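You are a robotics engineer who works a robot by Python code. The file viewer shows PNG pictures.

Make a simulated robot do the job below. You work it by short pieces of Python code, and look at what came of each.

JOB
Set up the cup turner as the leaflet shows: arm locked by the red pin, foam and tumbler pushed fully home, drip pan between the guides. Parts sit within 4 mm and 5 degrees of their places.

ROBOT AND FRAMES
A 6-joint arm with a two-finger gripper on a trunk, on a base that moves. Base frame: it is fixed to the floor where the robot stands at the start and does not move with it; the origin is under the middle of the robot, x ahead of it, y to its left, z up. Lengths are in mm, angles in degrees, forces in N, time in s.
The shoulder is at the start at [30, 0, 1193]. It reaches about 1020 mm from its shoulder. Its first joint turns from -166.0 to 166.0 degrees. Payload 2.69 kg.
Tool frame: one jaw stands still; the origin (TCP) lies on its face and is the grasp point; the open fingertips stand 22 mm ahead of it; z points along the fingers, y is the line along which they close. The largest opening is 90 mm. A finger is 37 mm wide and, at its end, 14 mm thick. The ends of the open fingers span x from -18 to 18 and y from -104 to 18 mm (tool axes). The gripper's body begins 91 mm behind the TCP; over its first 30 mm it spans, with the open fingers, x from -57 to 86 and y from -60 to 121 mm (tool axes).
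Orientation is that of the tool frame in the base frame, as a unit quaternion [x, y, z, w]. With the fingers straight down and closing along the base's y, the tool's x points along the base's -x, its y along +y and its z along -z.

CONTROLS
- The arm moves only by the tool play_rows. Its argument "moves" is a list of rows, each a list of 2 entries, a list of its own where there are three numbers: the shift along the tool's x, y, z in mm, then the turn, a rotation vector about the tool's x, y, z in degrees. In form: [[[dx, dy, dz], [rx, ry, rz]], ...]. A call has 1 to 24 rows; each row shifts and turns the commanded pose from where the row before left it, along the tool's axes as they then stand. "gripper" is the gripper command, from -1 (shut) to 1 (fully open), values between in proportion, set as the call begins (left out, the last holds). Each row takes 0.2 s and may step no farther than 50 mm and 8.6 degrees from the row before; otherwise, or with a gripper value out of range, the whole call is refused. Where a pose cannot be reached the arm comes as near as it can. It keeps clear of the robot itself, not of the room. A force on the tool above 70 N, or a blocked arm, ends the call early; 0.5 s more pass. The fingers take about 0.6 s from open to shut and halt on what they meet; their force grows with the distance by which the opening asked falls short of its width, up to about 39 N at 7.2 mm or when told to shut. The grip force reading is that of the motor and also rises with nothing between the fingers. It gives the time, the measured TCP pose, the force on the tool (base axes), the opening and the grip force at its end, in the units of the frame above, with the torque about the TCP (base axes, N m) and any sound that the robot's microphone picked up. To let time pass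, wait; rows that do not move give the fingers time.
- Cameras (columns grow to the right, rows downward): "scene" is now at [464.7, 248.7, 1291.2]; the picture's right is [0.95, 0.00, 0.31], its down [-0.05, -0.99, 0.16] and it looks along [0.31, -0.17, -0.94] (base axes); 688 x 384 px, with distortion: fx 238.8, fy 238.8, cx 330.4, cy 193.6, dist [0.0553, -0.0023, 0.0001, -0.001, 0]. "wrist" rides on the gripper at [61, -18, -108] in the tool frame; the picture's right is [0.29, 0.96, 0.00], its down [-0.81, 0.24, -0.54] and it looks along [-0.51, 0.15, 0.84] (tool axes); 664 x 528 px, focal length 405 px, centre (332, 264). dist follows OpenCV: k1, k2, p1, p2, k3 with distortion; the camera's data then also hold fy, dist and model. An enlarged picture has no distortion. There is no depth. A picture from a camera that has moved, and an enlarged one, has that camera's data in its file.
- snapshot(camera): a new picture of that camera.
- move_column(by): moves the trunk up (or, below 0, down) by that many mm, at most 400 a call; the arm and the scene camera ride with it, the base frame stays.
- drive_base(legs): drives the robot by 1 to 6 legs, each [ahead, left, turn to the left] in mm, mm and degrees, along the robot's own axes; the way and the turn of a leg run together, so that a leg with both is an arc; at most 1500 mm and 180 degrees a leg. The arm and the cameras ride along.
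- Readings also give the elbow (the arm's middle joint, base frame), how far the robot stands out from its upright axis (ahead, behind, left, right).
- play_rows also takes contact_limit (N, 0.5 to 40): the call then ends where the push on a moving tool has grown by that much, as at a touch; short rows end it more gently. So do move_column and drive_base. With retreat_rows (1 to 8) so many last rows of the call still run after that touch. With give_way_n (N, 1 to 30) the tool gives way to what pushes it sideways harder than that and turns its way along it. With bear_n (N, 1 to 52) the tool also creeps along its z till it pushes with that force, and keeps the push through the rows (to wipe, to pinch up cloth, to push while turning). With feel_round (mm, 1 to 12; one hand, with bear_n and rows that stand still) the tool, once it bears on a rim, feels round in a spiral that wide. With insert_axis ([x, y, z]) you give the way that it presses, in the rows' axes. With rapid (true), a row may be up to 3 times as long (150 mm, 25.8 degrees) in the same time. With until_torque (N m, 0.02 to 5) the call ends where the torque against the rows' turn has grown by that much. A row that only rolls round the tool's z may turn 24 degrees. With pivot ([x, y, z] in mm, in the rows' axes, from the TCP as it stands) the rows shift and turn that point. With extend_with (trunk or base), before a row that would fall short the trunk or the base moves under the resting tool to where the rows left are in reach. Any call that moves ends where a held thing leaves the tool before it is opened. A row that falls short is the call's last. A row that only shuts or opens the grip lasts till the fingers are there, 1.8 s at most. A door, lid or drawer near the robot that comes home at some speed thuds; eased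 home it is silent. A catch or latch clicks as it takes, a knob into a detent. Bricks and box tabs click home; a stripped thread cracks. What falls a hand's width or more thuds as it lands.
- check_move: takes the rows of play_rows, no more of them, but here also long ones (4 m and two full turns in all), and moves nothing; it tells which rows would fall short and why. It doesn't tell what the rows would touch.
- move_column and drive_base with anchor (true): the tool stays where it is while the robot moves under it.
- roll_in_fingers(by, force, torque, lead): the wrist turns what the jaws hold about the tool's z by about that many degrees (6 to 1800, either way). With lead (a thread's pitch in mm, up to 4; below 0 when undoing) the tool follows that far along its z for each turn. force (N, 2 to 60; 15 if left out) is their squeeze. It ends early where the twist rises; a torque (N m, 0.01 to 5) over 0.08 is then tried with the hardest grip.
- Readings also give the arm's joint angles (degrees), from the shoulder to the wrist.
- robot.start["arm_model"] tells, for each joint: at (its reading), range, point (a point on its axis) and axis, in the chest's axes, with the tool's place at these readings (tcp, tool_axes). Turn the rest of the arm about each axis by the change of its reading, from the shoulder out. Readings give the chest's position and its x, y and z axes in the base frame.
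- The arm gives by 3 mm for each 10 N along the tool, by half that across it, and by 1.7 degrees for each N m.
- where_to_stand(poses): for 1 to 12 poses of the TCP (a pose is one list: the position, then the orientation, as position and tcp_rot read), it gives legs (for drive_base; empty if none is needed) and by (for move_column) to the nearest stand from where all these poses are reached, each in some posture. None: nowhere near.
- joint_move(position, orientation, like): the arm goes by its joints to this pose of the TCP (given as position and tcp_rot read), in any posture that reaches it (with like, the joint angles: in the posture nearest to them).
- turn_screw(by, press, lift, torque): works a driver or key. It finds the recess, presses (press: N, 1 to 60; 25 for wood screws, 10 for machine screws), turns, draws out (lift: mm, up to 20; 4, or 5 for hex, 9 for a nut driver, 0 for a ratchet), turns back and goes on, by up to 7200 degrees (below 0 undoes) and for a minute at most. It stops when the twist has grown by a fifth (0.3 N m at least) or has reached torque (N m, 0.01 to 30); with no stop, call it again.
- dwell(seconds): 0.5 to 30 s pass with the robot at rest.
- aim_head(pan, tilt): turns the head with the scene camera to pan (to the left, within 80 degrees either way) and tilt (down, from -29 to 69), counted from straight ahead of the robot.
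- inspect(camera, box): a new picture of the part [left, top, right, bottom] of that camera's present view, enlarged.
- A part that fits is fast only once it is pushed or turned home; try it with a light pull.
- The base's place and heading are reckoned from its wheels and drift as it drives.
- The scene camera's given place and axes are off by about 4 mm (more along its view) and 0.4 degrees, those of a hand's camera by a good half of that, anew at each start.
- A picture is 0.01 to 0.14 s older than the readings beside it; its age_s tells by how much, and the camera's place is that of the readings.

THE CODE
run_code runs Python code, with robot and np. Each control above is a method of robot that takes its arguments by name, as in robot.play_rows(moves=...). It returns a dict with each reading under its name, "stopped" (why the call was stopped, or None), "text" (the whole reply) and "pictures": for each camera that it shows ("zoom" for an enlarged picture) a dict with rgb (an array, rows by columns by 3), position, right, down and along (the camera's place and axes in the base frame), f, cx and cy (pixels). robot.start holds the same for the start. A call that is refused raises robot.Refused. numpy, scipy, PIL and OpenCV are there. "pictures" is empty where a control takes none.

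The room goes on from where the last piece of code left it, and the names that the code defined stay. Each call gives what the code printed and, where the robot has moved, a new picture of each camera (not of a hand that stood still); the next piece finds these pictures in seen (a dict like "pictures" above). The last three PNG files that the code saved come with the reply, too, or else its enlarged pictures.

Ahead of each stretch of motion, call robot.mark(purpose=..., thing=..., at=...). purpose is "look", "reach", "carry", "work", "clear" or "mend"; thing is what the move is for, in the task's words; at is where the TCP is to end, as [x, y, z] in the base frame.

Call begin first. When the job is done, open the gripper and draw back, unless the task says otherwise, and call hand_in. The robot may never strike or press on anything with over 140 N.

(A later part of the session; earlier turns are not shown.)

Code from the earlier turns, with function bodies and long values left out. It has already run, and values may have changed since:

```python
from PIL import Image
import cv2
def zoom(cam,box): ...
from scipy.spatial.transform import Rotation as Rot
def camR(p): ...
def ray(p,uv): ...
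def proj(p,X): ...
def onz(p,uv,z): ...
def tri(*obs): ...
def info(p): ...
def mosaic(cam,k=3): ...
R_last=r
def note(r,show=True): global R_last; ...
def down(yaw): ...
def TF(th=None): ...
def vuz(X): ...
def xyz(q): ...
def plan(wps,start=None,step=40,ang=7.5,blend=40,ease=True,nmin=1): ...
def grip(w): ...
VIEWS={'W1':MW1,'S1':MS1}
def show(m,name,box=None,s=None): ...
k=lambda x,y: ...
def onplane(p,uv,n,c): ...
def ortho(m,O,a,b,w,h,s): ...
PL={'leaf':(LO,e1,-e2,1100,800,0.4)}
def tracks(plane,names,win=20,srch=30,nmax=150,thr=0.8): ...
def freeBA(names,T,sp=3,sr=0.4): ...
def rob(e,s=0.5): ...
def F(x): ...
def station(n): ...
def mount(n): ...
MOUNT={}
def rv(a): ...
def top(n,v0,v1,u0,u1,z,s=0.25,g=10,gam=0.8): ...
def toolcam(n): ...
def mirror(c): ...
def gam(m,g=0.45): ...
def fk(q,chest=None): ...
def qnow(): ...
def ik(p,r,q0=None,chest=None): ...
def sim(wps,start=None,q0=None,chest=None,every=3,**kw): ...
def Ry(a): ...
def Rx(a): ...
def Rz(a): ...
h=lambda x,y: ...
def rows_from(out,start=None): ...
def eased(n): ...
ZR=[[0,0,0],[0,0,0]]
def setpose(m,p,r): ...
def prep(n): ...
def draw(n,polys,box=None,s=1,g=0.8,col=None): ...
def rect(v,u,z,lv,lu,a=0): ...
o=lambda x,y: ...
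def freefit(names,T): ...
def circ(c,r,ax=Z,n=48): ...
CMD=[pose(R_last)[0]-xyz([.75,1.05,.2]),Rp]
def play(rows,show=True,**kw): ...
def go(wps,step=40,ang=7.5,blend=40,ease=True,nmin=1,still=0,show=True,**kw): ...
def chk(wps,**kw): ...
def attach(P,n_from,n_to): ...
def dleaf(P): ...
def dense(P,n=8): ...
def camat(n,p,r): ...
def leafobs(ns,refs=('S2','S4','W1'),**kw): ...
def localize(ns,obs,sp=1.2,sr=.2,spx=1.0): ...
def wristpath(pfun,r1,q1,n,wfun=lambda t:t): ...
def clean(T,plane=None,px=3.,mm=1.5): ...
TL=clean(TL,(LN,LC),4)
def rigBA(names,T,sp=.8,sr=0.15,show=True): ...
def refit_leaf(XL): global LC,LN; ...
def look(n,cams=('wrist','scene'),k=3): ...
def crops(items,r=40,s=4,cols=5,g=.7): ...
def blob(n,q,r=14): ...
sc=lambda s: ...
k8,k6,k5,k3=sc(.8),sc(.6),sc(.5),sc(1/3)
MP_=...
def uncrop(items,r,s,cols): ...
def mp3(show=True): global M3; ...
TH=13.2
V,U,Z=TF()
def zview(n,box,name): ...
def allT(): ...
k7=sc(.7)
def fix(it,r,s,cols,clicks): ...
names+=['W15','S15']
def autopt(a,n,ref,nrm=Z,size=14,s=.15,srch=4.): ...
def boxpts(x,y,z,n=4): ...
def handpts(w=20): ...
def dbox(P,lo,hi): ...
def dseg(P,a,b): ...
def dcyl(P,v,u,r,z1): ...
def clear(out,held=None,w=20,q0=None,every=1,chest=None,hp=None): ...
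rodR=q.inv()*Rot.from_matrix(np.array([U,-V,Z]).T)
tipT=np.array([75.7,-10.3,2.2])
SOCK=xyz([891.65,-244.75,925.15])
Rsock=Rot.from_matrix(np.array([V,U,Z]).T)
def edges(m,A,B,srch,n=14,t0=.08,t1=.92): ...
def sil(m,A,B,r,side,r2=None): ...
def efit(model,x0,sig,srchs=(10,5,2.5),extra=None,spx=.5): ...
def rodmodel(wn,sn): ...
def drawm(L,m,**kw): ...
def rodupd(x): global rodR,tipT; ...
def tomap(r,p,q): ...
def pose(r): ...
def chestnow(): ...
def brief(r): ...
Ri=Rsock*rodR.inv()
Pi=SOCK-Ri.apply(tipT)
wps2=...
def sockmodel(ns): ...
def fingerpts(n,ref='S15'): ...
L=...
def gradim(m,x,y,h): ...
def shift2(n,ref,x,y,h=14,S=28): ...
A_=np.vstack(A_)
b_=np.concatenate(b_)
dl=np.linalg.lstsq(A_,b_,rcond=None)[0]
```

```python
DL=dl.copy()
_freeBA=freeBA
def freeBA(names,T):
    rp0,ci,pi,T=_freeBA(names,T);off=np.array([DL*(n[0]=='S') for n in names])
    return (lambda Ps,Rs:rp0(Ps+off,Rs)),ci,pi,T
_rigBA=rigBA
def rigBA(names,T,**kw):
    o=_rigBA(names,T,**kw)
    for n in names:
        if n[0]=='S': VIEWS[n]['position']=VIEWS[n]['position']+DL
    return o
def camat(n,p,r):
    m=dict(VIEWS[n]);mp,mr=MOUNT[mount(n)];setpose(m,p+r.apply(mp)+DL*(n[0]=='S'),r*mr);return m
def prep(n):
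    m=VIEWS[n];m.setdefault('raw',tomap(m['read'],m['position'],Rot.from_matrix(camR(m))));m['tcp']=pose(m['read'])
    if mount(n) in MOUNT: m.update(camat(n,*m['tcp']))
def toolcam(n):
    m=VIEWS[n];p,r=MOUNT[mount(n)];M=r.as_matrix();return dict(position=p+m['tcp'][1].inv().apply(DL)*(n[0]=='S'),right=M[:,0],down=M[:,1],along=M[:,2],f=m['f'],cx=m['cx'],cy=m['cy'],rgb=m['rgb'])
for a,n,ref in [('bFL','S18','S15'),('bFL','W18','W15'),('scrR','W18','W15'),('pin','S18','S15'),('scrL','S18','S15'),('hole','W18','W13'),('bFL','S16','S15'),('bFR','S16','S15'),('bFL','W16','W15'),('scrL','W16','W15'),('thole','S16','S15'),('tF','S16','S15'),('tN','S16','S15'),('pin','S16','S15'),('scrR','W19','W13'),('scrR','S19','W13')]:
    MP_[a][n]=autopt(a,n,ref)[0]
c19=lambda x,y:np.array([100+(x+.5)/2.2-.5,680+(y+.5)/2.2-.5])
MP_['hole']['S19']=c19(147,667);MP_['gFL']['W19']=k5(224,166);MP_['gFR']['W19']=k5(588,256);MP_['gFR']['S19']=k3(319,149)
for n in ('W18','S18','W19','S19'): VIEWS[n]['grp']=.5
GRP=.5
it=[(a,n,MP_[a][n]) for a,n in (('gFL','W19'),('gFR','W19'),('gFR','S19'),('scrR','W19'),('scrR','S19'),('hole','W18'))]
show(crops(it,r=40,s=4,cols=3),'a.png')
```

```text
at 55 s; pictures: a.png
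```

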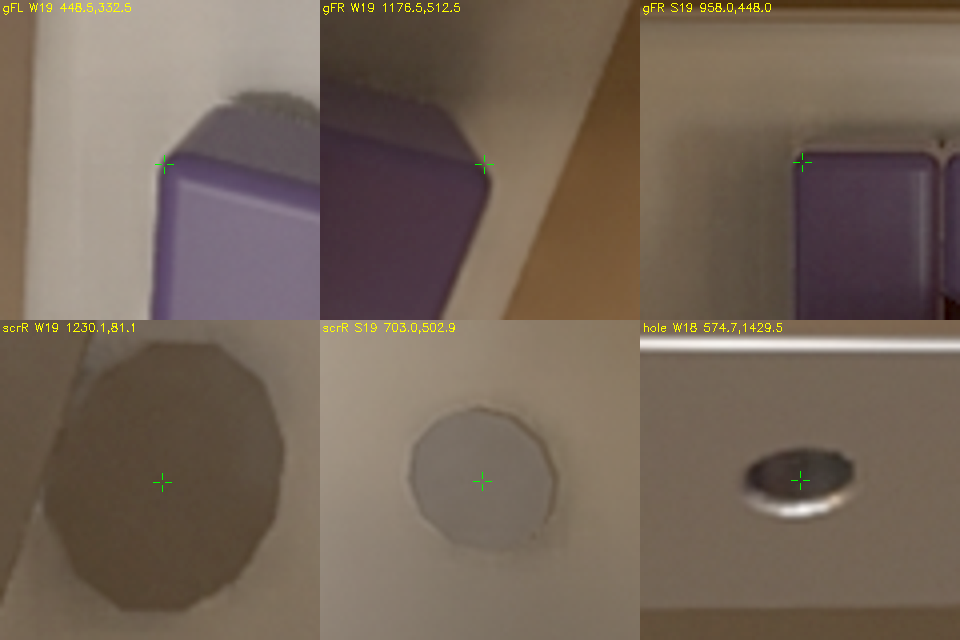

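```python
fix(it,40,4,3,[(160,156),(496,174),(795,152),(164,478),(483,479),(799,482)])
MP_['qTR']['S19']=c19(499,474);MP_['qTL']['S19']=c19(562,648);MP_['sTR']['S19']=c19(345,458);MP_['sTL']['S19']=c19(489,850);MP_['sBR']['S19']=c19(732,173)
names+=['W16','S16','W18','S18','W19','S19']
X,e,pi=rigBA(names,allT());refit_leaf(X[:len(TL)]);mp3()
mdl=rodmodel('W19','S19');xr=efit(mdl,np.zeros(8),np.array([3,3,3,5,2,2,.3,.2]),srchs=(8,4,2.5));print(xr);rodupd(xr)
print(efit(rodmodel('W18','S18'),np.zeros(8),np.array([3,3,3,5,2,2,.3,.2]),srchs=(8,4,2.5)))
SOCK=np.mean([M3[a] for a in ('sTL','sTR','sBL','sBR')],0);print('sock',vuz(SOCK),vuz(np.mean([M3[a] for a in ('qTL','qTR','qBL','qBR')],0)))
p,q=VIEWS['W19']['tcp'];print('tip-sock',vuz(p+q.apply(tipT)-SOCK),'rot',vuz(np.degrees((q*rodR*Rsock.inv()).as_rotvec())))
sq=lambda c,h:np.array([c+xyz([0,a*h,b*h]) for a,b in ((1,1),(1,-1),(-1,-1),(-1,1),(1,1))])
show(draw('S19',[sq(SOCK,13.8),sq(SOCK,6.5),sq(SOCK+V*35,13.8),sq(p+q.apply(tipT),6)],box=(180,730,520,1080),s=3,g=.7),'a.png')
```

```text
px [0.11 0.23 0.48] {'W1': 0.12, 'S1': 0.1, 'S2': 0.11, 'W3': 0.19, 'S3': 0.17, 'W4': 0.11, 'S4': 0.12, 'W5': 0.12, 'S5': 0.14, 'S8': 0.12, 'S9': 0.09, 'S10': 0.09, 'W11': 0.13, 'S11': 0.11, 'W12': 0.35, 'S12': 0.1, 'W13': 0.83, 'S13': 0.14, 'S14': 0.09, 'W15': 0.23, 'S15': 0.13, 'W16': 0.19, 'S16': 0.26, 'W18': 0.48, 'S18': 0.78, 'W19': 0.15, 'S19': 0.29}
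st W1 [-0.12 -0.26  0.47  0.01 -0.03  0.09]
st W3 [ 0.63  0.37  0.39 -0.03  0.01  0.11]
st W4 [ 0.56 -0.    0.33 -0.03 -0.04 -0.09]
st W5 [ 0.37 -0.23 -0.16  0.02 -0.09 -0.06]
st S8 [-0.51 -0.28 -1.84 -0.04  0.01 -0.02]
st S9 [-0.78  0.53 -0.26 -0.05  0.18 -0.23]
st S10 [-0.16  0.68 -0.24  0.1   0.01  0.09]
st W11 [-0.64 -0.4   1.    0.04 -0.1   0.04]
st W12 [ 0.65 -0.41  0.14  0.09 -0.02  0.11]
st W13 [ 0.06  0.26  0.67  0.04 -0.01 -0.07]
st S14 [ 0.01  1.09  1.17 -0.05 -0.1  -0.04]
st W15 [-0.23 -0.68 -0.03  0.01  0.05  0.03]
st W16 [ 0.15 -0.67 -1.23  0.23 -0.15  0.11]
st W18 [-0.27 -0.66 -0.3   0.04  0.07  0.11]
st W19 [ 0.27  0.65 -0.1   0.1   0.15 -0.13]
mt W [-0.64  0.31 -0.05 -0.07 -0.11 -0.1 ] [  59.49  -17.7  -109.02]
mt S-30_-25 [-2.58 -2.78  1.1  -0.13  0.21 -0.28] [-38.48 148.42 -99.88]
mt S0_12 [-1.72 -3.1  -0.16 -0.09  0.23 -0.32] [ -1.74  92.41 -68.8 ]
mt S0_26 [-1.9  -2.35 -0.64 -0.16  0.17 -0.35] [ -1.94  70.34 -70.77]
head [ 0.   -0.01 -0.02 -0.02  0.03 -0.01  0.03  0.   -0.02  0.01  0.    0.02
 -0.   -0.   -0.01 -0.01  0.03  0.    0.   -0.   -0.03 -0.   -0.01  0.
 -0.02 -0.02 -0.01 -0.04 -0.01  0.01  0.05  0.04]
groups [[ 3.35  2.66 -0.07  0.   -0.    0.02]
 [ 0.47 -2.29 -0.16  0.01  0.03  0.05]
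 [ 0.    0.    0.    0.    0.    0.  ]]
leaf 265 267 0.05531644298145777
scrL [ 870.89 -203.69  849.78] [0.09, 0.06, 0.07, 0.14, 0.08, 0.01, 0.08, 0.18, 0.05]
scrR [ 870.81 -283.74  849.62] [0.1, 0.27, 0.08, 0.07, 0.07, 0.06, 0.08, 0.04, 0.03, 0.38, 0.03, 0.05]
hole [ 905.95 -243.87  940.97] [0.1, 0.07, 0.1, 0.11, 0.14, 0.03]
foam [579.33 201.26 914.2 ] [0.09, 0.13, 0.06, 0.04, 0.05]
stand [ 847.2  -160.22  841.94] [0.13, 0.1, 0.16, 0.18, 0.02, 0.09]
tabNR [ 520.83 -317.69  837.8 ] [0.21, 0.17, 0.16, 0.11]
gFL [ 813.58 -189.84  856.63] [0.1, 0.1, 0.06, 0.01, 0.06]
gFR [ 813.55 -297.5   856.09] [0.15, 0.07, 0.25, 0.27, 0.11, 0.2]
sTL [ 891.41 -230.22  940.89] [0.15, 0.2, 0.16, 0.08, 0.08, 0.25]
sTR [ 891.44 -257.56  940.72] [0.28, 0.22, 0.49, 0.16, 0.32]
sBL [ 891.52 -230.06  913.06] [0.44, 0.34, 0.21, 0.36, 0.34]
sBR [ 891.19 -257.55  913.29] [0.31, 0.4, 0.23]
sRL [ 926.48 -230.25  941.07] [0.11, 0.07, 0.06]
sRR [ 926.44 -257.56  940.96] [0.06, 0.16, 0.03, 0.04, 0.06]
qTL [ 891.43 -236.98  933.28] [0.6, 0.18, 0.53, 0.05]
qTR [ 891.36 -250.28  933.42] [0.05, 0.08, 0.05, 0.04]
qBL [ 891.98 -237.39  919.84] [0.44, 0.18, 0.32]
qBR [ 892.07 -250.73  919.86] [0.27, 0.1, 0.33]
bFL [1005.48   26.9   858.77] [0.14, 0.04, 0.42, 0.36, 0.04, 0.07, 0.04]
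bFR [1004.73 -113.05  858.92] [0.07, 0.18, 0.33, 0.13]
thole [935.37  47.45 885.32] [0.03, 0.07, 0.1, 0.04]
tF [941.24  61.3  885.11] [0.03, 0.04, 0.02]
tN [929.26  61.3  885.14] [0.02, 0.07, 0.07]
pin [985.07 -43.15 873.87] [0.07, 0.02, 0.15, 0.09]
edge res [(14, 0.3), (14, -0.0), (11, -0.3), (14, -0.0), (14, -0.2), (14, -0.2), (12, -0.1), (14, -0.0), (14, 0.1), (14, 0.0), (14, -0.2), (14, 0.5), (14, 0.2), (14, -0.2), (14, -1.0), (14, 0.1)]
[-0.34  0.3  -1.8   0.05 -0.12  0.1   0.04 -0.02]
edge res [(14, -0.3), (14, -0.0), (12, -0.0), (14, -0.0), (14, -0.3), (14, 0.3), (14, -0.1), (14, -0.0), (14, -0.2), (14, 0.2), (14, 0.2), (14, 0.2), (14, -0.2), (14, 0.0), (14, 0.0), (11, 0.2)]
[ 0.13 -0.01  0.05  0.03  0.   -0.04  0.05 -0.05]
sock [ 891.39 -243.85  926.99] [ 891.71 -243.85  926.6 ]
tip-sock [-6.99 -5.74 -0.19] rot [ 0.11 -0.09 -0.01]
at 55 s; pictures: a.png
```

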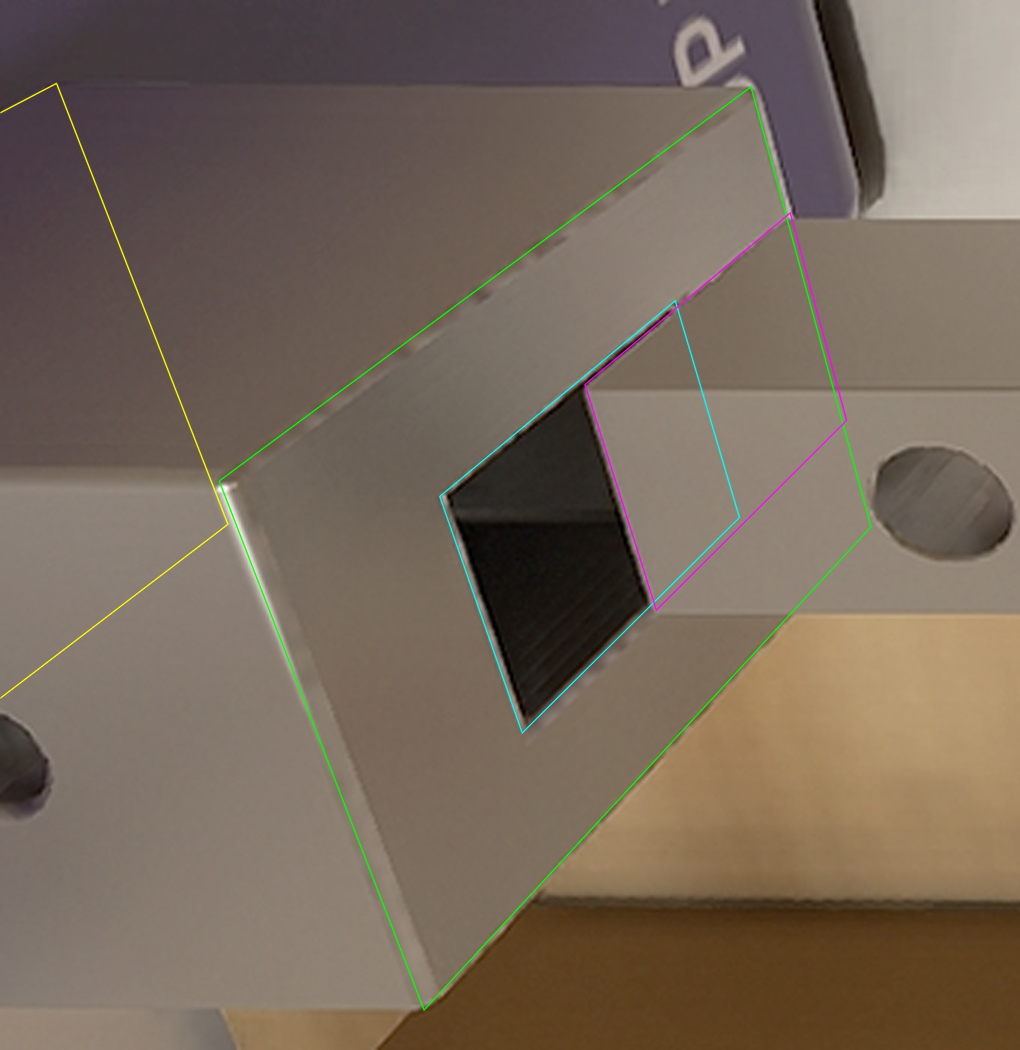

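```python
def rel(d,rot=None,piv=None,**kw):
    p,q=CMD
    if rot is not None:
        g=rv(xyz(rot));c_=p+q.apply(piv if piv is not None else [0,0,0]);p=c_+g.apply(p-c_);q=g*q
    return go([(p+xyz(d),q)],**kw)
def reloc(i,spec,sp=1.2,sr=.15,thr=.6,**kw):
    obs=[]
    for a,c_,ref in spec:
        n=c_+str(i);u_=proj(VIEWS[n],M3[a])[0];H,W=VIEWS[n]['rgb'].shape[:2]
        if min(u_[0],u_[1],W-u_[0],H-u_[1])<30: continue
        q,mv=autopt(a,n,ref,**{'size':10,'s':.06,**kw})
        if mv>thr: obs.append((n,M3[a],q))
        else: print('skip',a,n,round(mv,2))
    return localize(['W%d'%i,'S%d'%i],obs,sp=sp,sr=sr,spx=.5)
SP19=[(a,'S','S19') for a in('hole','sTR','sTL','sBR','scrR','gFR')]+[(a,'W','W19') for a in ('gFL','gFR','scrR')]
def tiprel(i):
    p,q=VIEWS['W%d'%i]['tcp'];d=vuz(p+q.apply(tipT)-SOCK);a=vuz(np.degrees((q*rodR*Rsock.inv()).as_rotvec()));print('tip-sock',d,'rot',a)
    show(draw('S%d'%i,[sq(SOCK,13.8),sq(SOCK,6.4),sq(p+q.apply(tipT),6)],box=(180,730,700,1080),s=2.2,g=.7),'a.png');return d,a
r=rel([4.7,5.7,.2],step=2.5,still=2,contact_limit=3);look(20);reloc(20,SP19);tiprel(20)
```

```text
clock: 56.8; wrist_force: [1.0, -0.9, -0.2]; mean force: [0.19, -0.18, -0.67]; moment: [0.05, -0.01, 0.01]; gripper_width: 16.6; grasp_force: 38.4; joint angles: [20.9, 47.9, 0.0, 93.4, -11.7, 34.7, 155.3]; stands out: [672.0, 270.0, 270.0, 344.0]
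vuz [ 813.26 -253.84  926.7 ] F [ 0.14 -0.22 -0.67] M [ 0.05 -0.02  0.01]
err [ 0.36  0.54 -1.37] [-0.08 -0.12 -0.03]
skip sTL S20 0.56
skip sBR S20 0.53
7 obs px [0.5  1.46] corr [-0.75  2.06  1.23] [ 0.16  0.18 -0.07]
tip-sock [-3.76  1.36  0.14] rot [ 0.13 -0.06  0.01]
at 57 s; pictures: scene, wrist, a.png
```

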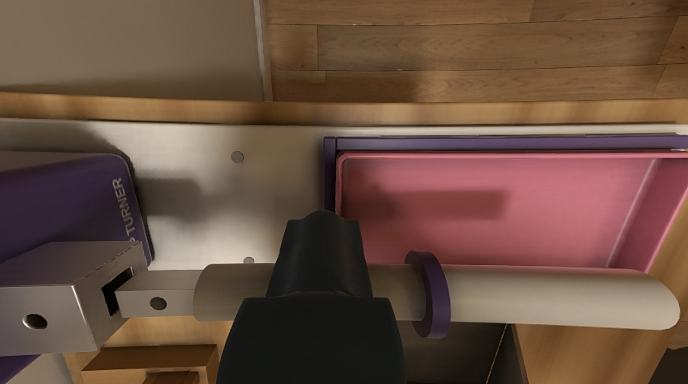

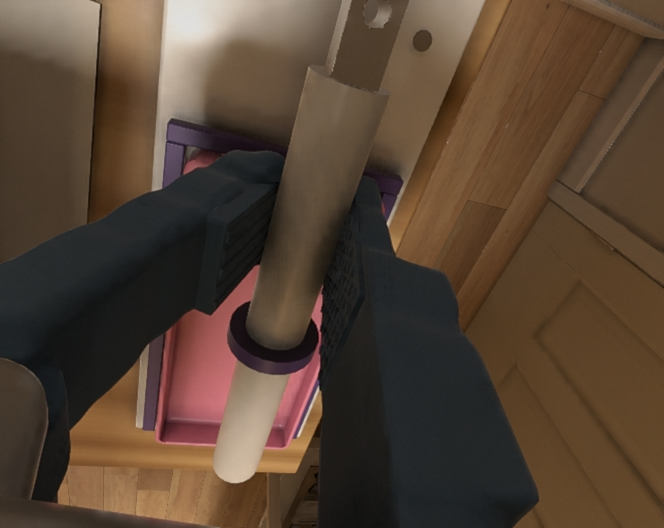

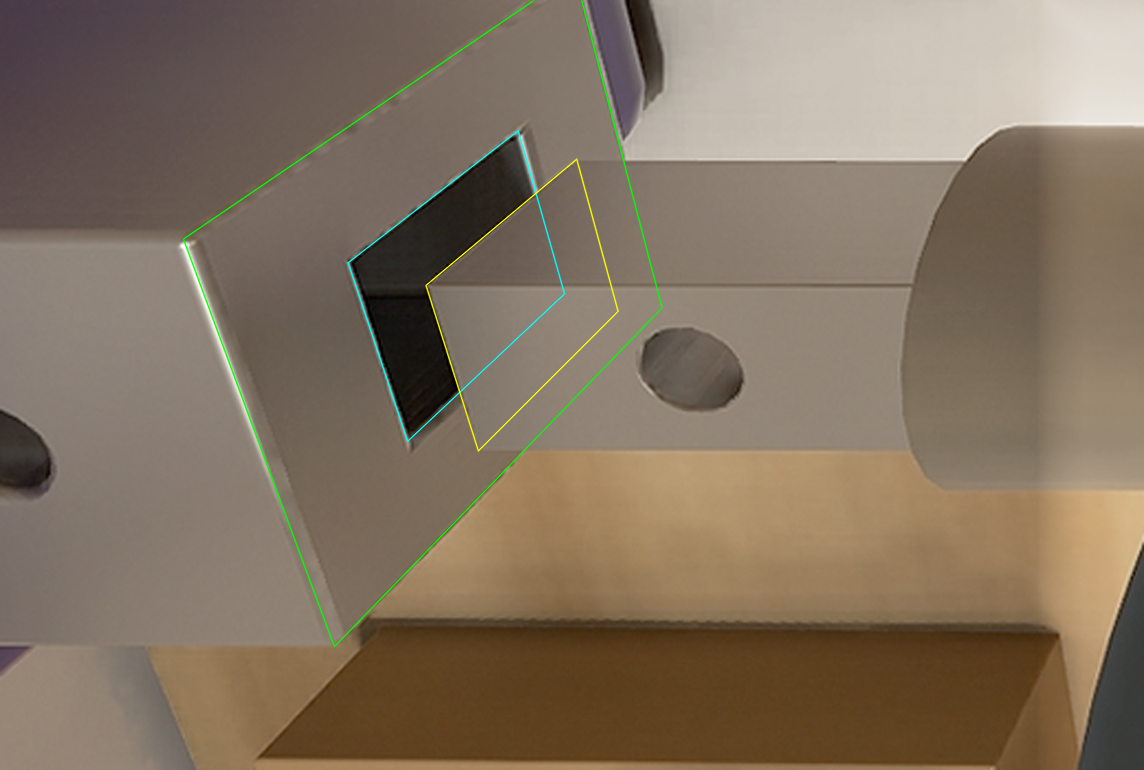

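```python
r=rel([2.8,-1.3,-.15],nmin=2,still=2,contact_limit=3);look(21);reloc(21,SP19,thr=.5);tiprel(21)
```

```text
clock: 57.8; wrist_force: [0.0, -0.3, -0.7]; mean force: [0.16, -0.14, -0.9]; moment: [0.01, -0.01, 0.0]; gripper_width: 16.6; grasp_force: 38.9; joint angles: [20.9, 48.2, 0.0, 92.7, -11.5, 35.1, 155.2]; stands out: [675.0, 270.0, 270.0, 345.0]
vuz [ 815.95 -255.08  928.4 ] F [ 0.12 -0.17 -0.9 ] M [ 0.01 -0.01  0.  ]
err [0.24 0.6  0.48] [-0.08 -0.12 -0.03]
9 obs px [0.99 2.36] corr [-0.59  1.59  0.19] [ 0.15  0.21 -0.07]
tip-sock [-0.91 -0.36  0.76] rot [ 0.11 -0.03  0.01]
at 58 s; pictures: scene, wrist, a.png
```

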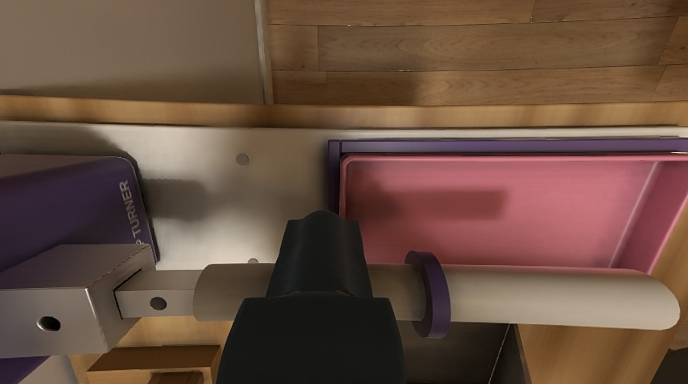

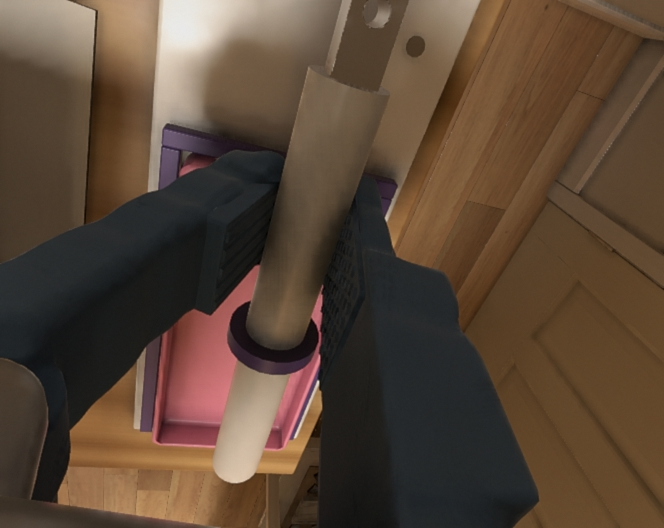

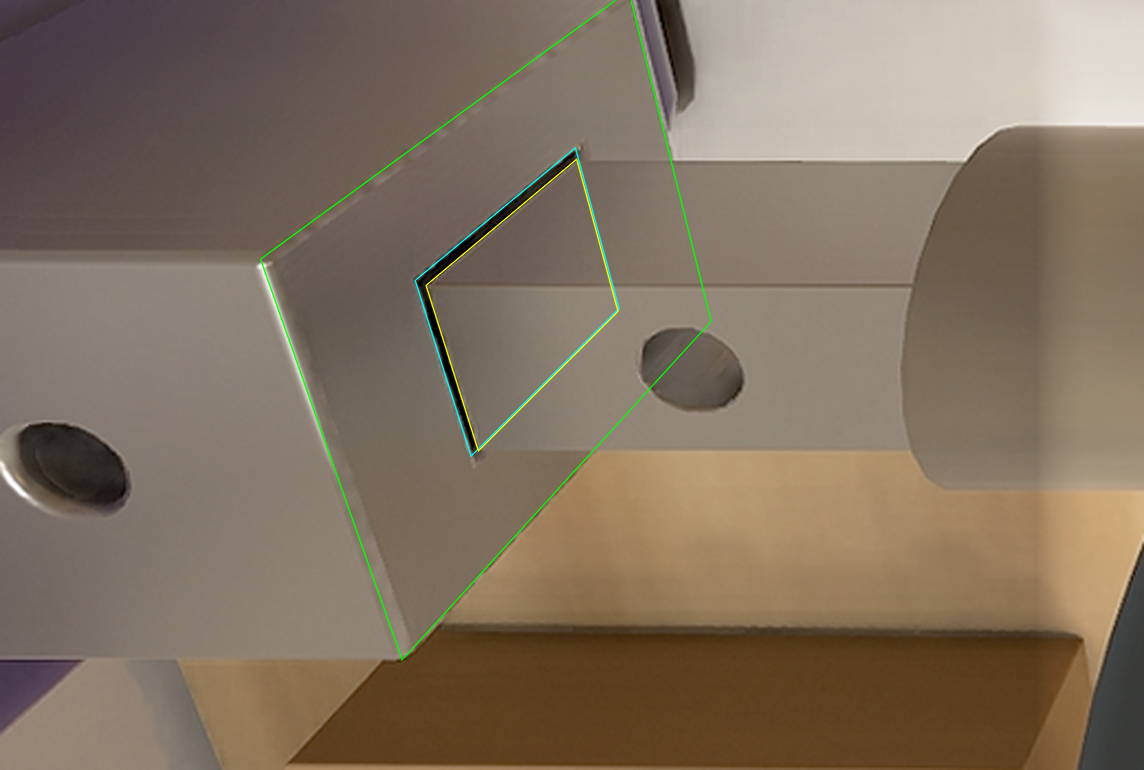

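```python
robot.mark(purpose='work',thing='arm',at=(np.array(R_last['position'])+V*30).round(1).tolist())
c=CMD[0].copy();R_=CMD[1]
out=[(c+xyz([0,.45,-.5]),R_)]+[(c+xyz([d,.45,-.5]),R_) for d in (.7,1.5,2.5,4,6,8)]
r=play(rows_from(out,tuple(CMD))+[ZR]*2,contact_limit=5);look(22);reloc(22,SP19,thr=.5);tiprel(22)
```

```text
clock: 59.8; wrist_force: [0.6, -0.8, 0.4]; mean force: [0.01, 0.18, -0.09]; moment: [-0.02, -0.02, -0.01]; gripper_width: 16.6; grasp_force: 38.9; joint angles: [20.5, 49.0, 0.0, 91.2, -11.3, 35.8, 155.4]; stands out: [682.0, 270.0, 270.0, 343.0]
vuz [ 824.35 -253.85  927.7 ] F [ 0.05  0.17 -0.09] M [-0.02 -0.01 -0.01]
err [0.64 1.38 0.28] [-0.08 -0.12 -0.03]
skip sBR S22 0.24
8 obs px [0.73 1.68] corr [-0.76  0.9  -0.46] [ 0.09  0.22 -0.08]
tip-sock [ 7.32  0.18 -0.62] rot [ 0.05 -0.02 -0.  ]
at 60 s; pictures: scene, wrist, a.png
```

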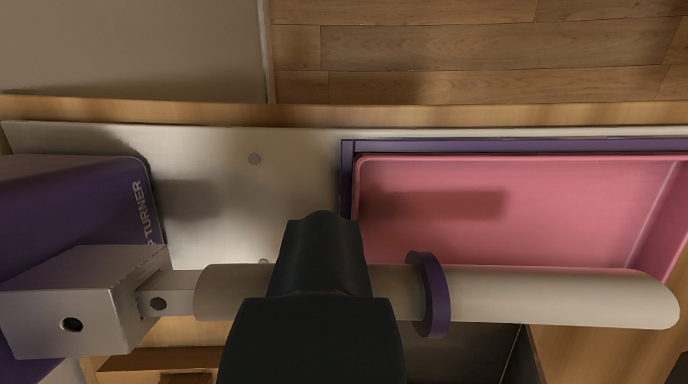

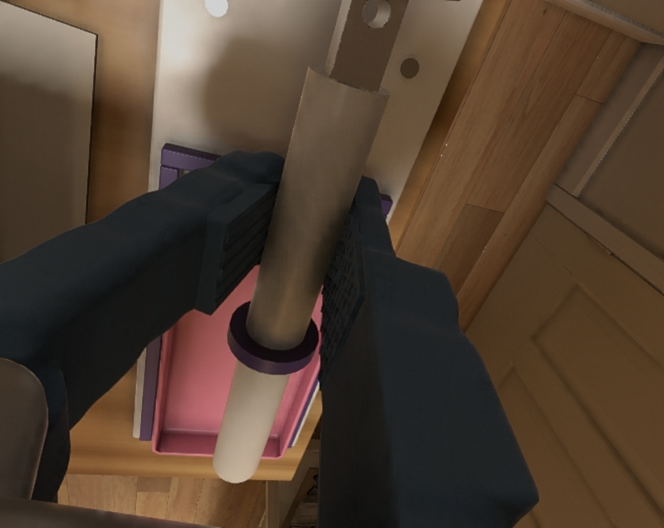

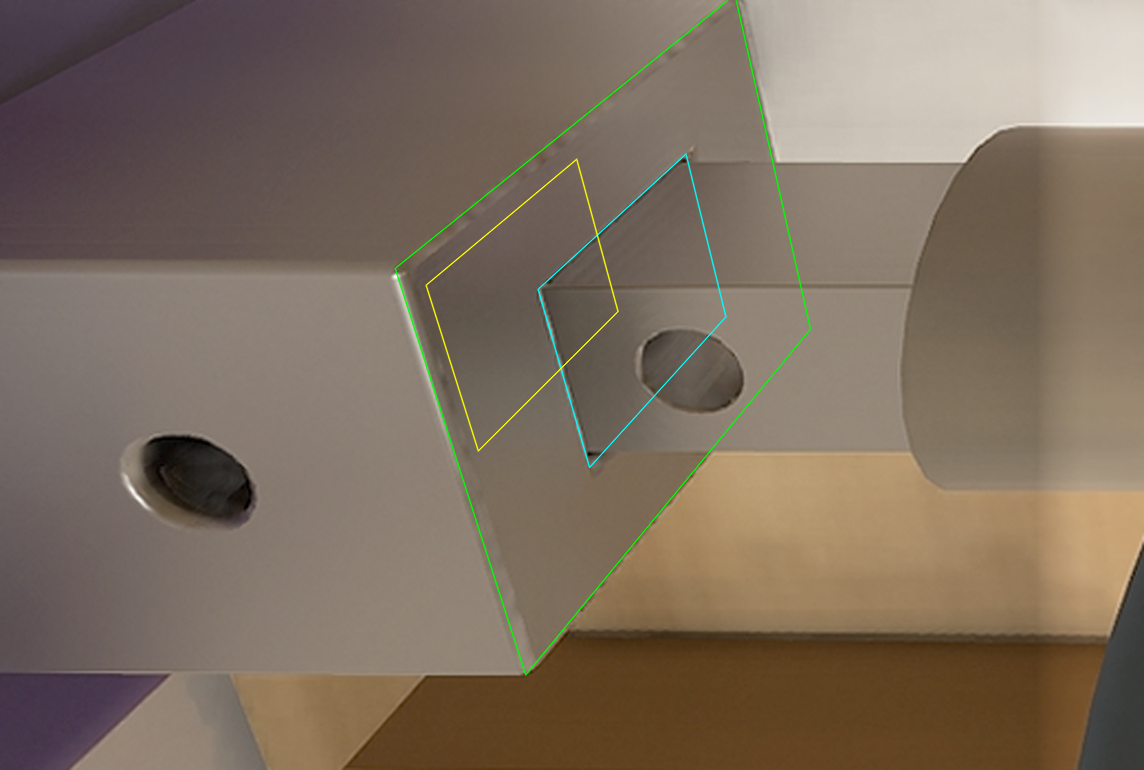

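```python
c=CMD[0].copy()
out=[(c+xyz([d,-.1,.4]),R_) for d in (3,7,11,15,18,20,21,22,22.8,23.6,24.4)]
r=play(rows_from(out,tuple(CMD))+[ZR]*2,contact_limit=8);look(23);reloc(23,SP19,thr=.5);tiprel(23)
```

```text
STOPPED stopped in row 12: the force on the tool changed by as much as was asked; the commanded pose now lies on the row's line, as far along as the tool got
clock: 62.8; wrist_force: [-1.1, -0.4, -1.4]; moment: [-0.01, 0.06, 0.03]; gripper_width: 16.6; grasp_force: 39.1; joint angles: [19.4, 50.9, 0.0, 86.8, -10.9, 38.7, 155.7]; stands out: [704.0, 270.0, 270.0, 338.0]; stopped in row 12: the force on the tool changed by as much as was asked; the commanded pose now lies on the row's line, as far along as the tool got
vuz [ 846.   -254.37  928.4 ] F [-1.16 -0.14 -1.4 ] M [0.   0.06 0.03]
err [-2.11  0.96  0.58] [0.07 0.22 0.06]
skip sTL S23 0.42
skip sBR S23 0.33
skip gFL W23 0.34
skip gFR W23 0.09
5 obs px [0.27 3.59] corr [-1.19  1.4  -0.36] [ 0.06  0.08 -0.03]
tip-sock [28.51  0.34 -0.04] rot [0.18 0.18 0.14]
at 63 s; pictures: scene, wrist, a.png
```

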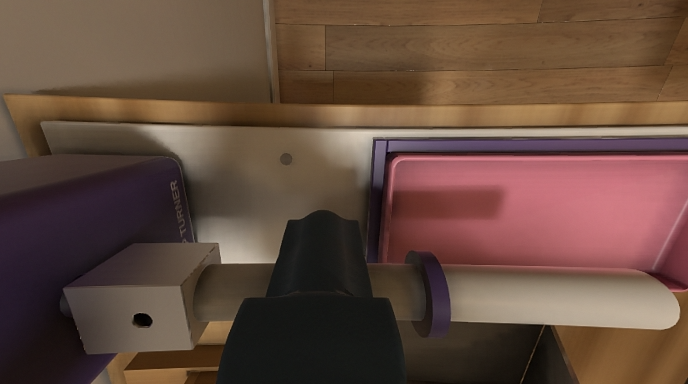

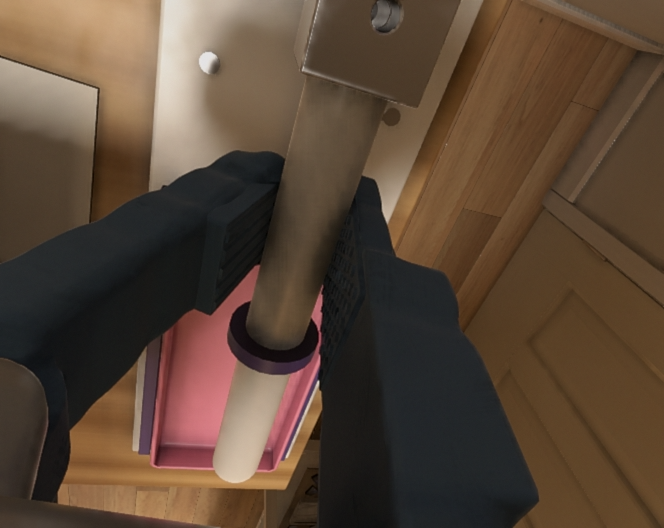

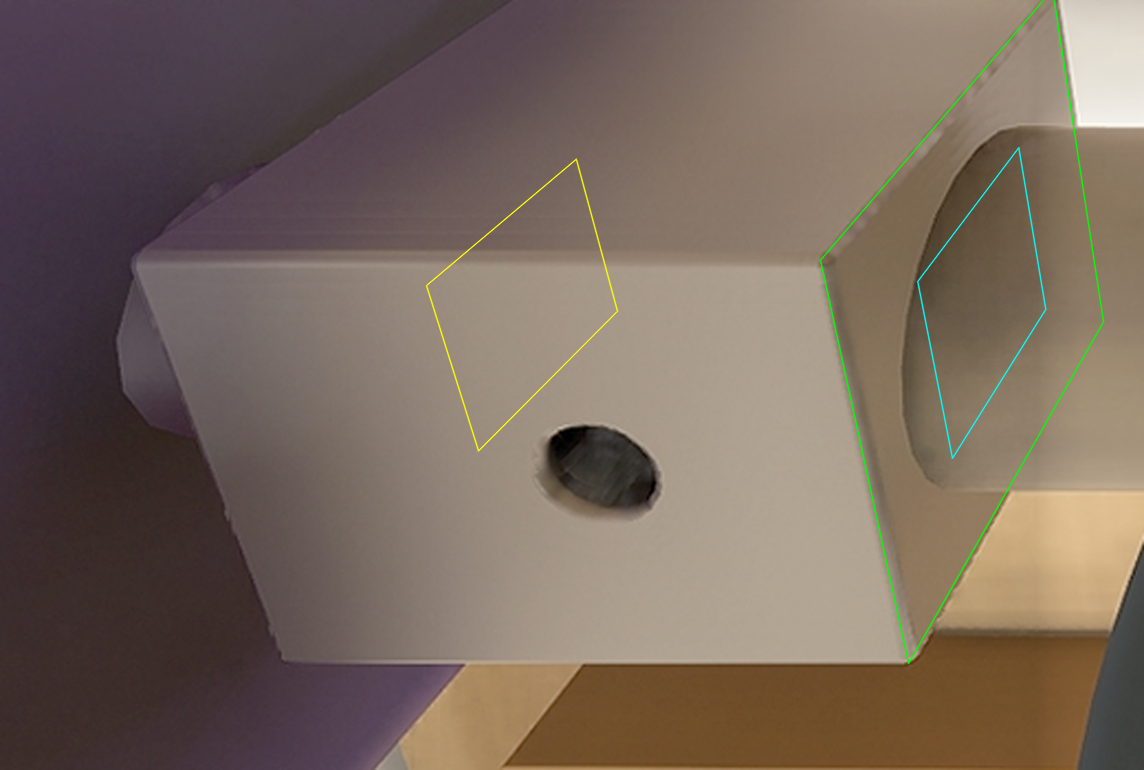

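```python
z1=zoom('wrist',[330,0,440,88]);show(gam(z1,.6),'a.png')
# wall from the skirting's top edge
def vprofile(n,uv): 
    o_,d_=ray(VIEWS[n],uv);o_=vuz(o_);d_=vuz(d_);return o_,d_
for u_ in (-650,-900):
    rs=[]
    for n in ('S12','S13','S19'):
        P=edges(VIEWS[n],xyz([1044,u_+40,91]),xyz([1044,u_-40,91]),4);
        if len(P): o_,d_=vprofile(n,np.median(P,0));rs.append((o_[0]-o_[2]*d_[0]/d_[2],d_[0]/d_[2]))
    print(u_,[round(a+b*91,1) for a,b in rs],np.linalg.lstsq(np.array([[1,-b] for a,b in rs]),np.array([a for a,b in rs]),rcond=None)[0])
print('corner',vuz(tri((VIEWS['S12'],k(1227,129)),(VIEWS['S13'],k8(1283,291)))[0]),'table far',vuz(onz(VIEWS['S15'],k7(100,97),838.8)),vuz(onz(VIEWS['S15'],k7(1350,100),838.8)))
PIN=M3['pin'];pin_m=[circ(PIN-Z*2,7),circ([PIN[0],PIN[1],858.8],7)]
t_=[]
for n in ('Za','S16','W18','S18','W11'):
    if n=='Za': VIEWS['Za'].update({a:VIEWS['S13'][a] for a in('position','right','down','along')})
    c_=proj(VIEWS[n],PIN-Z*7)[0].astype(int);h_=int(VIEWS[n]['f']*17/((PIN-VIEWS[n]['position'])@VIEWS[n]['along']))
    t_.append(cv2.resize(draw(n,pin_m,box=(c_[0]-h_,c_[1]-h_,c_[0]+h_,c_[1]+h_),s=150/h_),(300,300)))
show(np.hstack(t_),'b.png')
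im=ortho(VIEWS['W1'],PL['leaf'][0]+PL['leaf'][1]*330+PL['leaf'][2]*40,PL['leaf'][1],PL['leaf'][2],700,950,.15);show(im,'c.png')
```

```text
-650 [np.float64(1047.1), np.float64(1045.8), np.float64(1048.1)] [1045.38   98.19]
-900 [np.float64(1040.2), np.float64(1039.9)] [1039.87   91.94]
corner [ 1043.54 -1142.86    91.1 ] table far [1041.55  173.92  838.8 ] [1040.33 -218.46  838.8 ]
at 63 s; pictures: a.png, b.png, c.png
```

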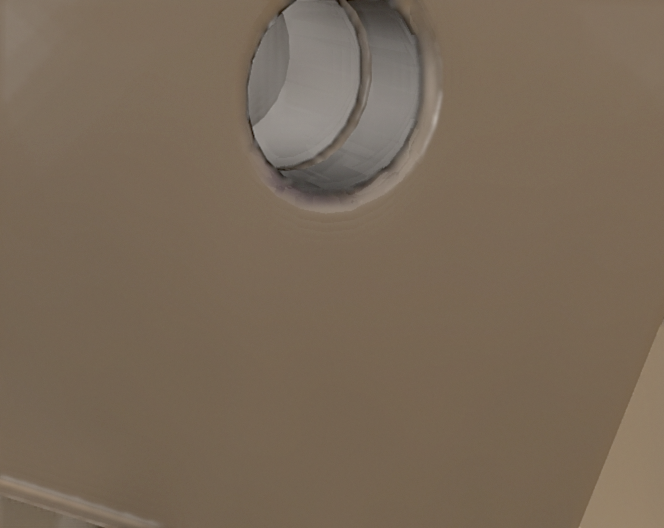

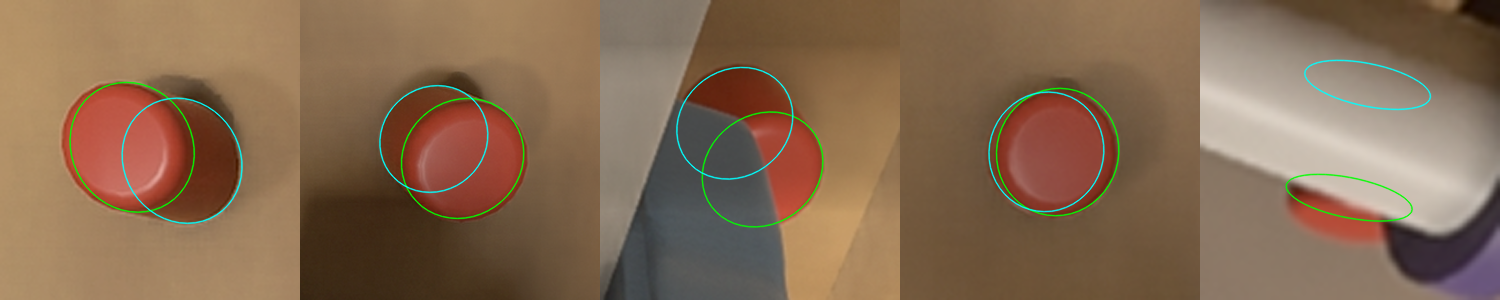

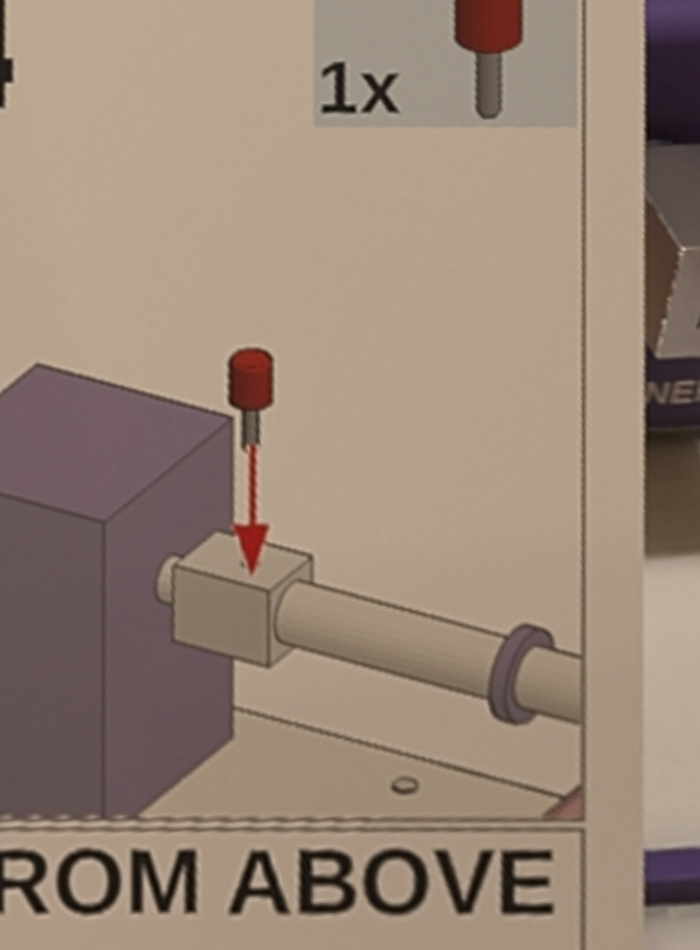

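```python
PIN=xyz([985,-43.3,876.8]);ZT=838.8
def handpts(w=20):
    return {'fing':np.vstack([boxpts((-19,19),(0,18),(-28,21)),boxpts((-19,19),(0,26),(-91,-28)),boxpts((-19,19),(-w-16,-w),(-20,18)),boxpts((-19,19),(-w/2-55,-w/2-20),(-91,-20))]),
    'body':np.vstack([circ([0,0,z],50,n=24) for z in np.arange(-91,-290,-12)]+[boxpts((-30,30),(-62,-40),(-135,-85))]),
    'wcam':boxpts((40,88),(-60,25),(-140,-91)),'head':np.vstack([boxpts((-47,47),(48,97),(-110,-58)),boxpts((-30,30),(50,118),(-190,-125))])}
robot.mark(purpose='clear',thing='arm',at=(np.array(R_last['position'])+Z*60).round(1).tolist())
r=play([ZR],gripper=grip(28))
c=CMD[0].copy();R_=CMD[1]
Rn=down(TH)*Ry(-1.2)
w1=[(c+xyz([0,-2.5,3]),R_),(c+xyz([0,0,35]),R_),(c+xyz([12,0,65]),down(TH-180)*Rx(4))]
w2=[(xyz([893,-225,1035]),down(TH-135)),(xyz([900,-150,1040]),down(TH-75)),(xyz([940,-70,1030]),down(TH-15)),(xyz([975,-37,980]),Rn),(xyz([981,-34.5,915]),Rn)]
print(vuz(w1[2][1].apply([0,0,1])))
w1[2]=(w1[2][0],down(TH-180)*Rx(-4));print(vuz(w1[2][1].apply([0,0,1])))
rows,out=plan(w2,w1[-1],step=35,ang=8,blend=25);q=clear(out,w=24,every=2);print(len(rows))
r=go(w1,step=14,blend=5)
```

```text
clock: 63.5; wrist_force: [1.2, 0.0, 0.5]; mean force: [-0.71, -0.05, -0.48]; moment: [-0.02, 0.0, 0.02]; gripper_width: 27.9; grasp_force: 0.2; joint angles: [19.3, 51.1, 0.0, 86.5, -10.8, 38.9, 155.7]; stands out: [705.0, 270.0, 270.0, 338.0]
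vuz [ 846.33 -253.83  928.4 ] F [-0.7   0.11 -0.48] M [-0.02  0.    0.02]
err [0.33 0.54 0.  ] [0.07 0.22 0.06]
[-0.    0.07 -1.  ]
[ 0.   -0.07 -1.  ]
0 [ 860. -253.  996.] [ 20.  47.  81.  -4.  49. 147.]  ['body-leaf 32', 'fing-sock 38', 'fing-leaf 42']
2 [ 871. -244. 1008.] [ 19.  47.  80.  -3.  52. 133.]  ['body-leaf 33', 'fing-leaf 34', 'fing-motor 47']
4 [ 883. -234. 1023.] [ 18.  47.  77.  -1.  55. 118.]  ['fing-leaf 36', 'body-leaf 39', 'fing-motor 45']
6 [ 893. -222. 1035.] [ 17.  47.  75.  -0.  58. 103.]  ['fing-leaf 38', 'head-wall 43', 'body-leaf 46']
8 [ 895. -203. 1036.] [16. 46. 77. -0. 57. 89.]  ['head-wall 29', 'fing-leaf 31', 'body-leaf 41']
10 [ 897. -183. 1038.] [14. 45. 79. -0. 56. 75.]  ['head-wall 24', 'fing-leaf 25', 'body-leaf 36']
12 [ 899. -164. 1039.] [12. 44. 81. -0. 55. 61.]  ['fing-leaf 22', 'head-wall 25', 'body-leaf 33']
14 [ 903. -144. 1039.] [11. 43. 82. -0. 55. 47.]  ['head-wall 19', 'fing-leaf 25', 'wcam-leaf 26']
16 [ 913. -123. 1037.] [ 8. 44. 81. -0. 55. 34.]  ['head-wall 16', 'wcam-leaf 23', 'fing-leaf 39']
18 [ 924. -103. 1034.] [ 6. 44. 81. -0. 55. 20.]  ['head-wall 21', 'wcam-leaf 21', 'body-leaf 54']
20 [ 934.  -82. 1031.] [ 4. 45. 80. -0. 55.  7.]  ['wcam-leaf 26', 'head-wall 27', 'fore-wall 54']
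22 [ 955.  -56. 1009.] [ 2. 48. 78. -0. 54. -6.]  ['head-wall 28', 'fore-wall 35', 'body-wall 39']
24 [978. -36. 952.] [ -0.  55.  74.   0.  50. -13.]  ['fore-wall 15', 'body-wall 17', 'head-wall 20']
26 [981. -34. 915.] [ -1.  58.  73.   0.  47. -13.]  ['fore-wall 12', 'body-wall 14', 'head-wall 16']
27
clock: 65.4; wrist_force: [0.2, -0.1, -0.4]; moment: [-0.01, -0.01, 0.02]; gripper_width: 27.9; grasp_force: 0.1; joint angles: [19.9, 47.2, 0.0, 81.7, -4.8, 49.2, 150.4]; stands out: [719.0, 270.0, 270.0, 345.0]
vuz [ 857.96 -253.26  992.6 ] F [ 0.17 -0.14 -0.4 ] M [-0.01 -0.01  0.02]
err [-0.03  1.12 -0.8 ] [ 0.01  0.45 -0.36]
at 65 s; pictures: scene, wrist
```

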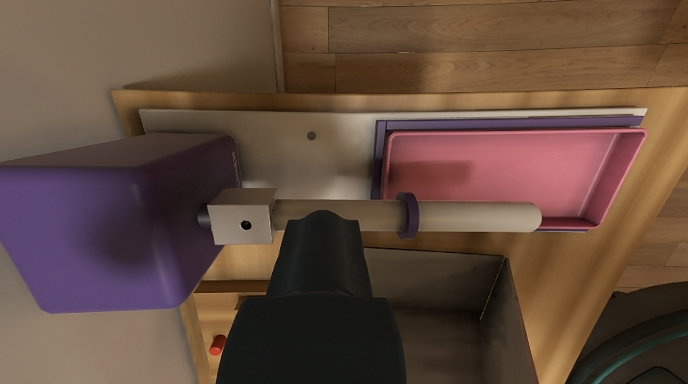

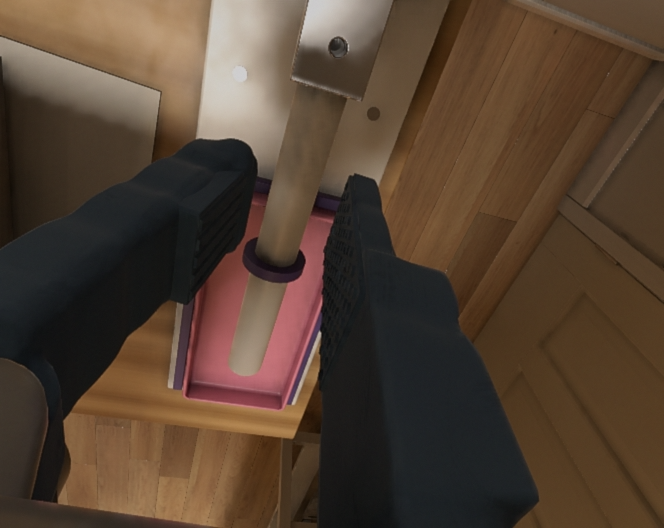

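```python
look(24);z1=zoom('wrist',[283,10,393,110]);show(gam(z1,.6),'c.png')
robot.mark(purpose='reach',thing='red pin',at=(PIN+U*9+Z*4).round(1).tolist())
rows,out=plan(w2,tuple(CMD),step=42,ang=8.3,blend=25);print(len(rows),max(np.linalg.norm(r_[1]) for r_ in rows),max(np.linalg.norm(r_[0]) for r_ in rows))
r=play(rows[:22],show=False,gripper=grip(22));r=play(rows[22:]+[ZR]);print(r['stands out'][0]+r['robot x, y, heading'][0]-r['position'][0])
look(25);show(gam('W25',.7),'a.png',s=.6)
```

```text
26 7.980418097443266 36.480586549560854
clock: 72.2; wrist_force: [0.2, 0.1, 0.6]; moment: [0.01, -0.04, -0.03]; gripper_width: 21.6; grasp_force: 0.2; joint angles: [-0.6, 57.3, 0.0, 74.8, 0.0, 46.7, -12.3]; stands out: [751.0, 270.0, 270.0, 270.0]
vuz [977.07 -32.61 915.3 ] F [0.22 0.05 0.6 ] M [ 0.   -0.04 -0.03]
err [-3.93  1.89  0.3 ] [-0.1   0.29 -0.13]
42.0
at 72 s; pictures: scene, wrist, c.png, a.png
```

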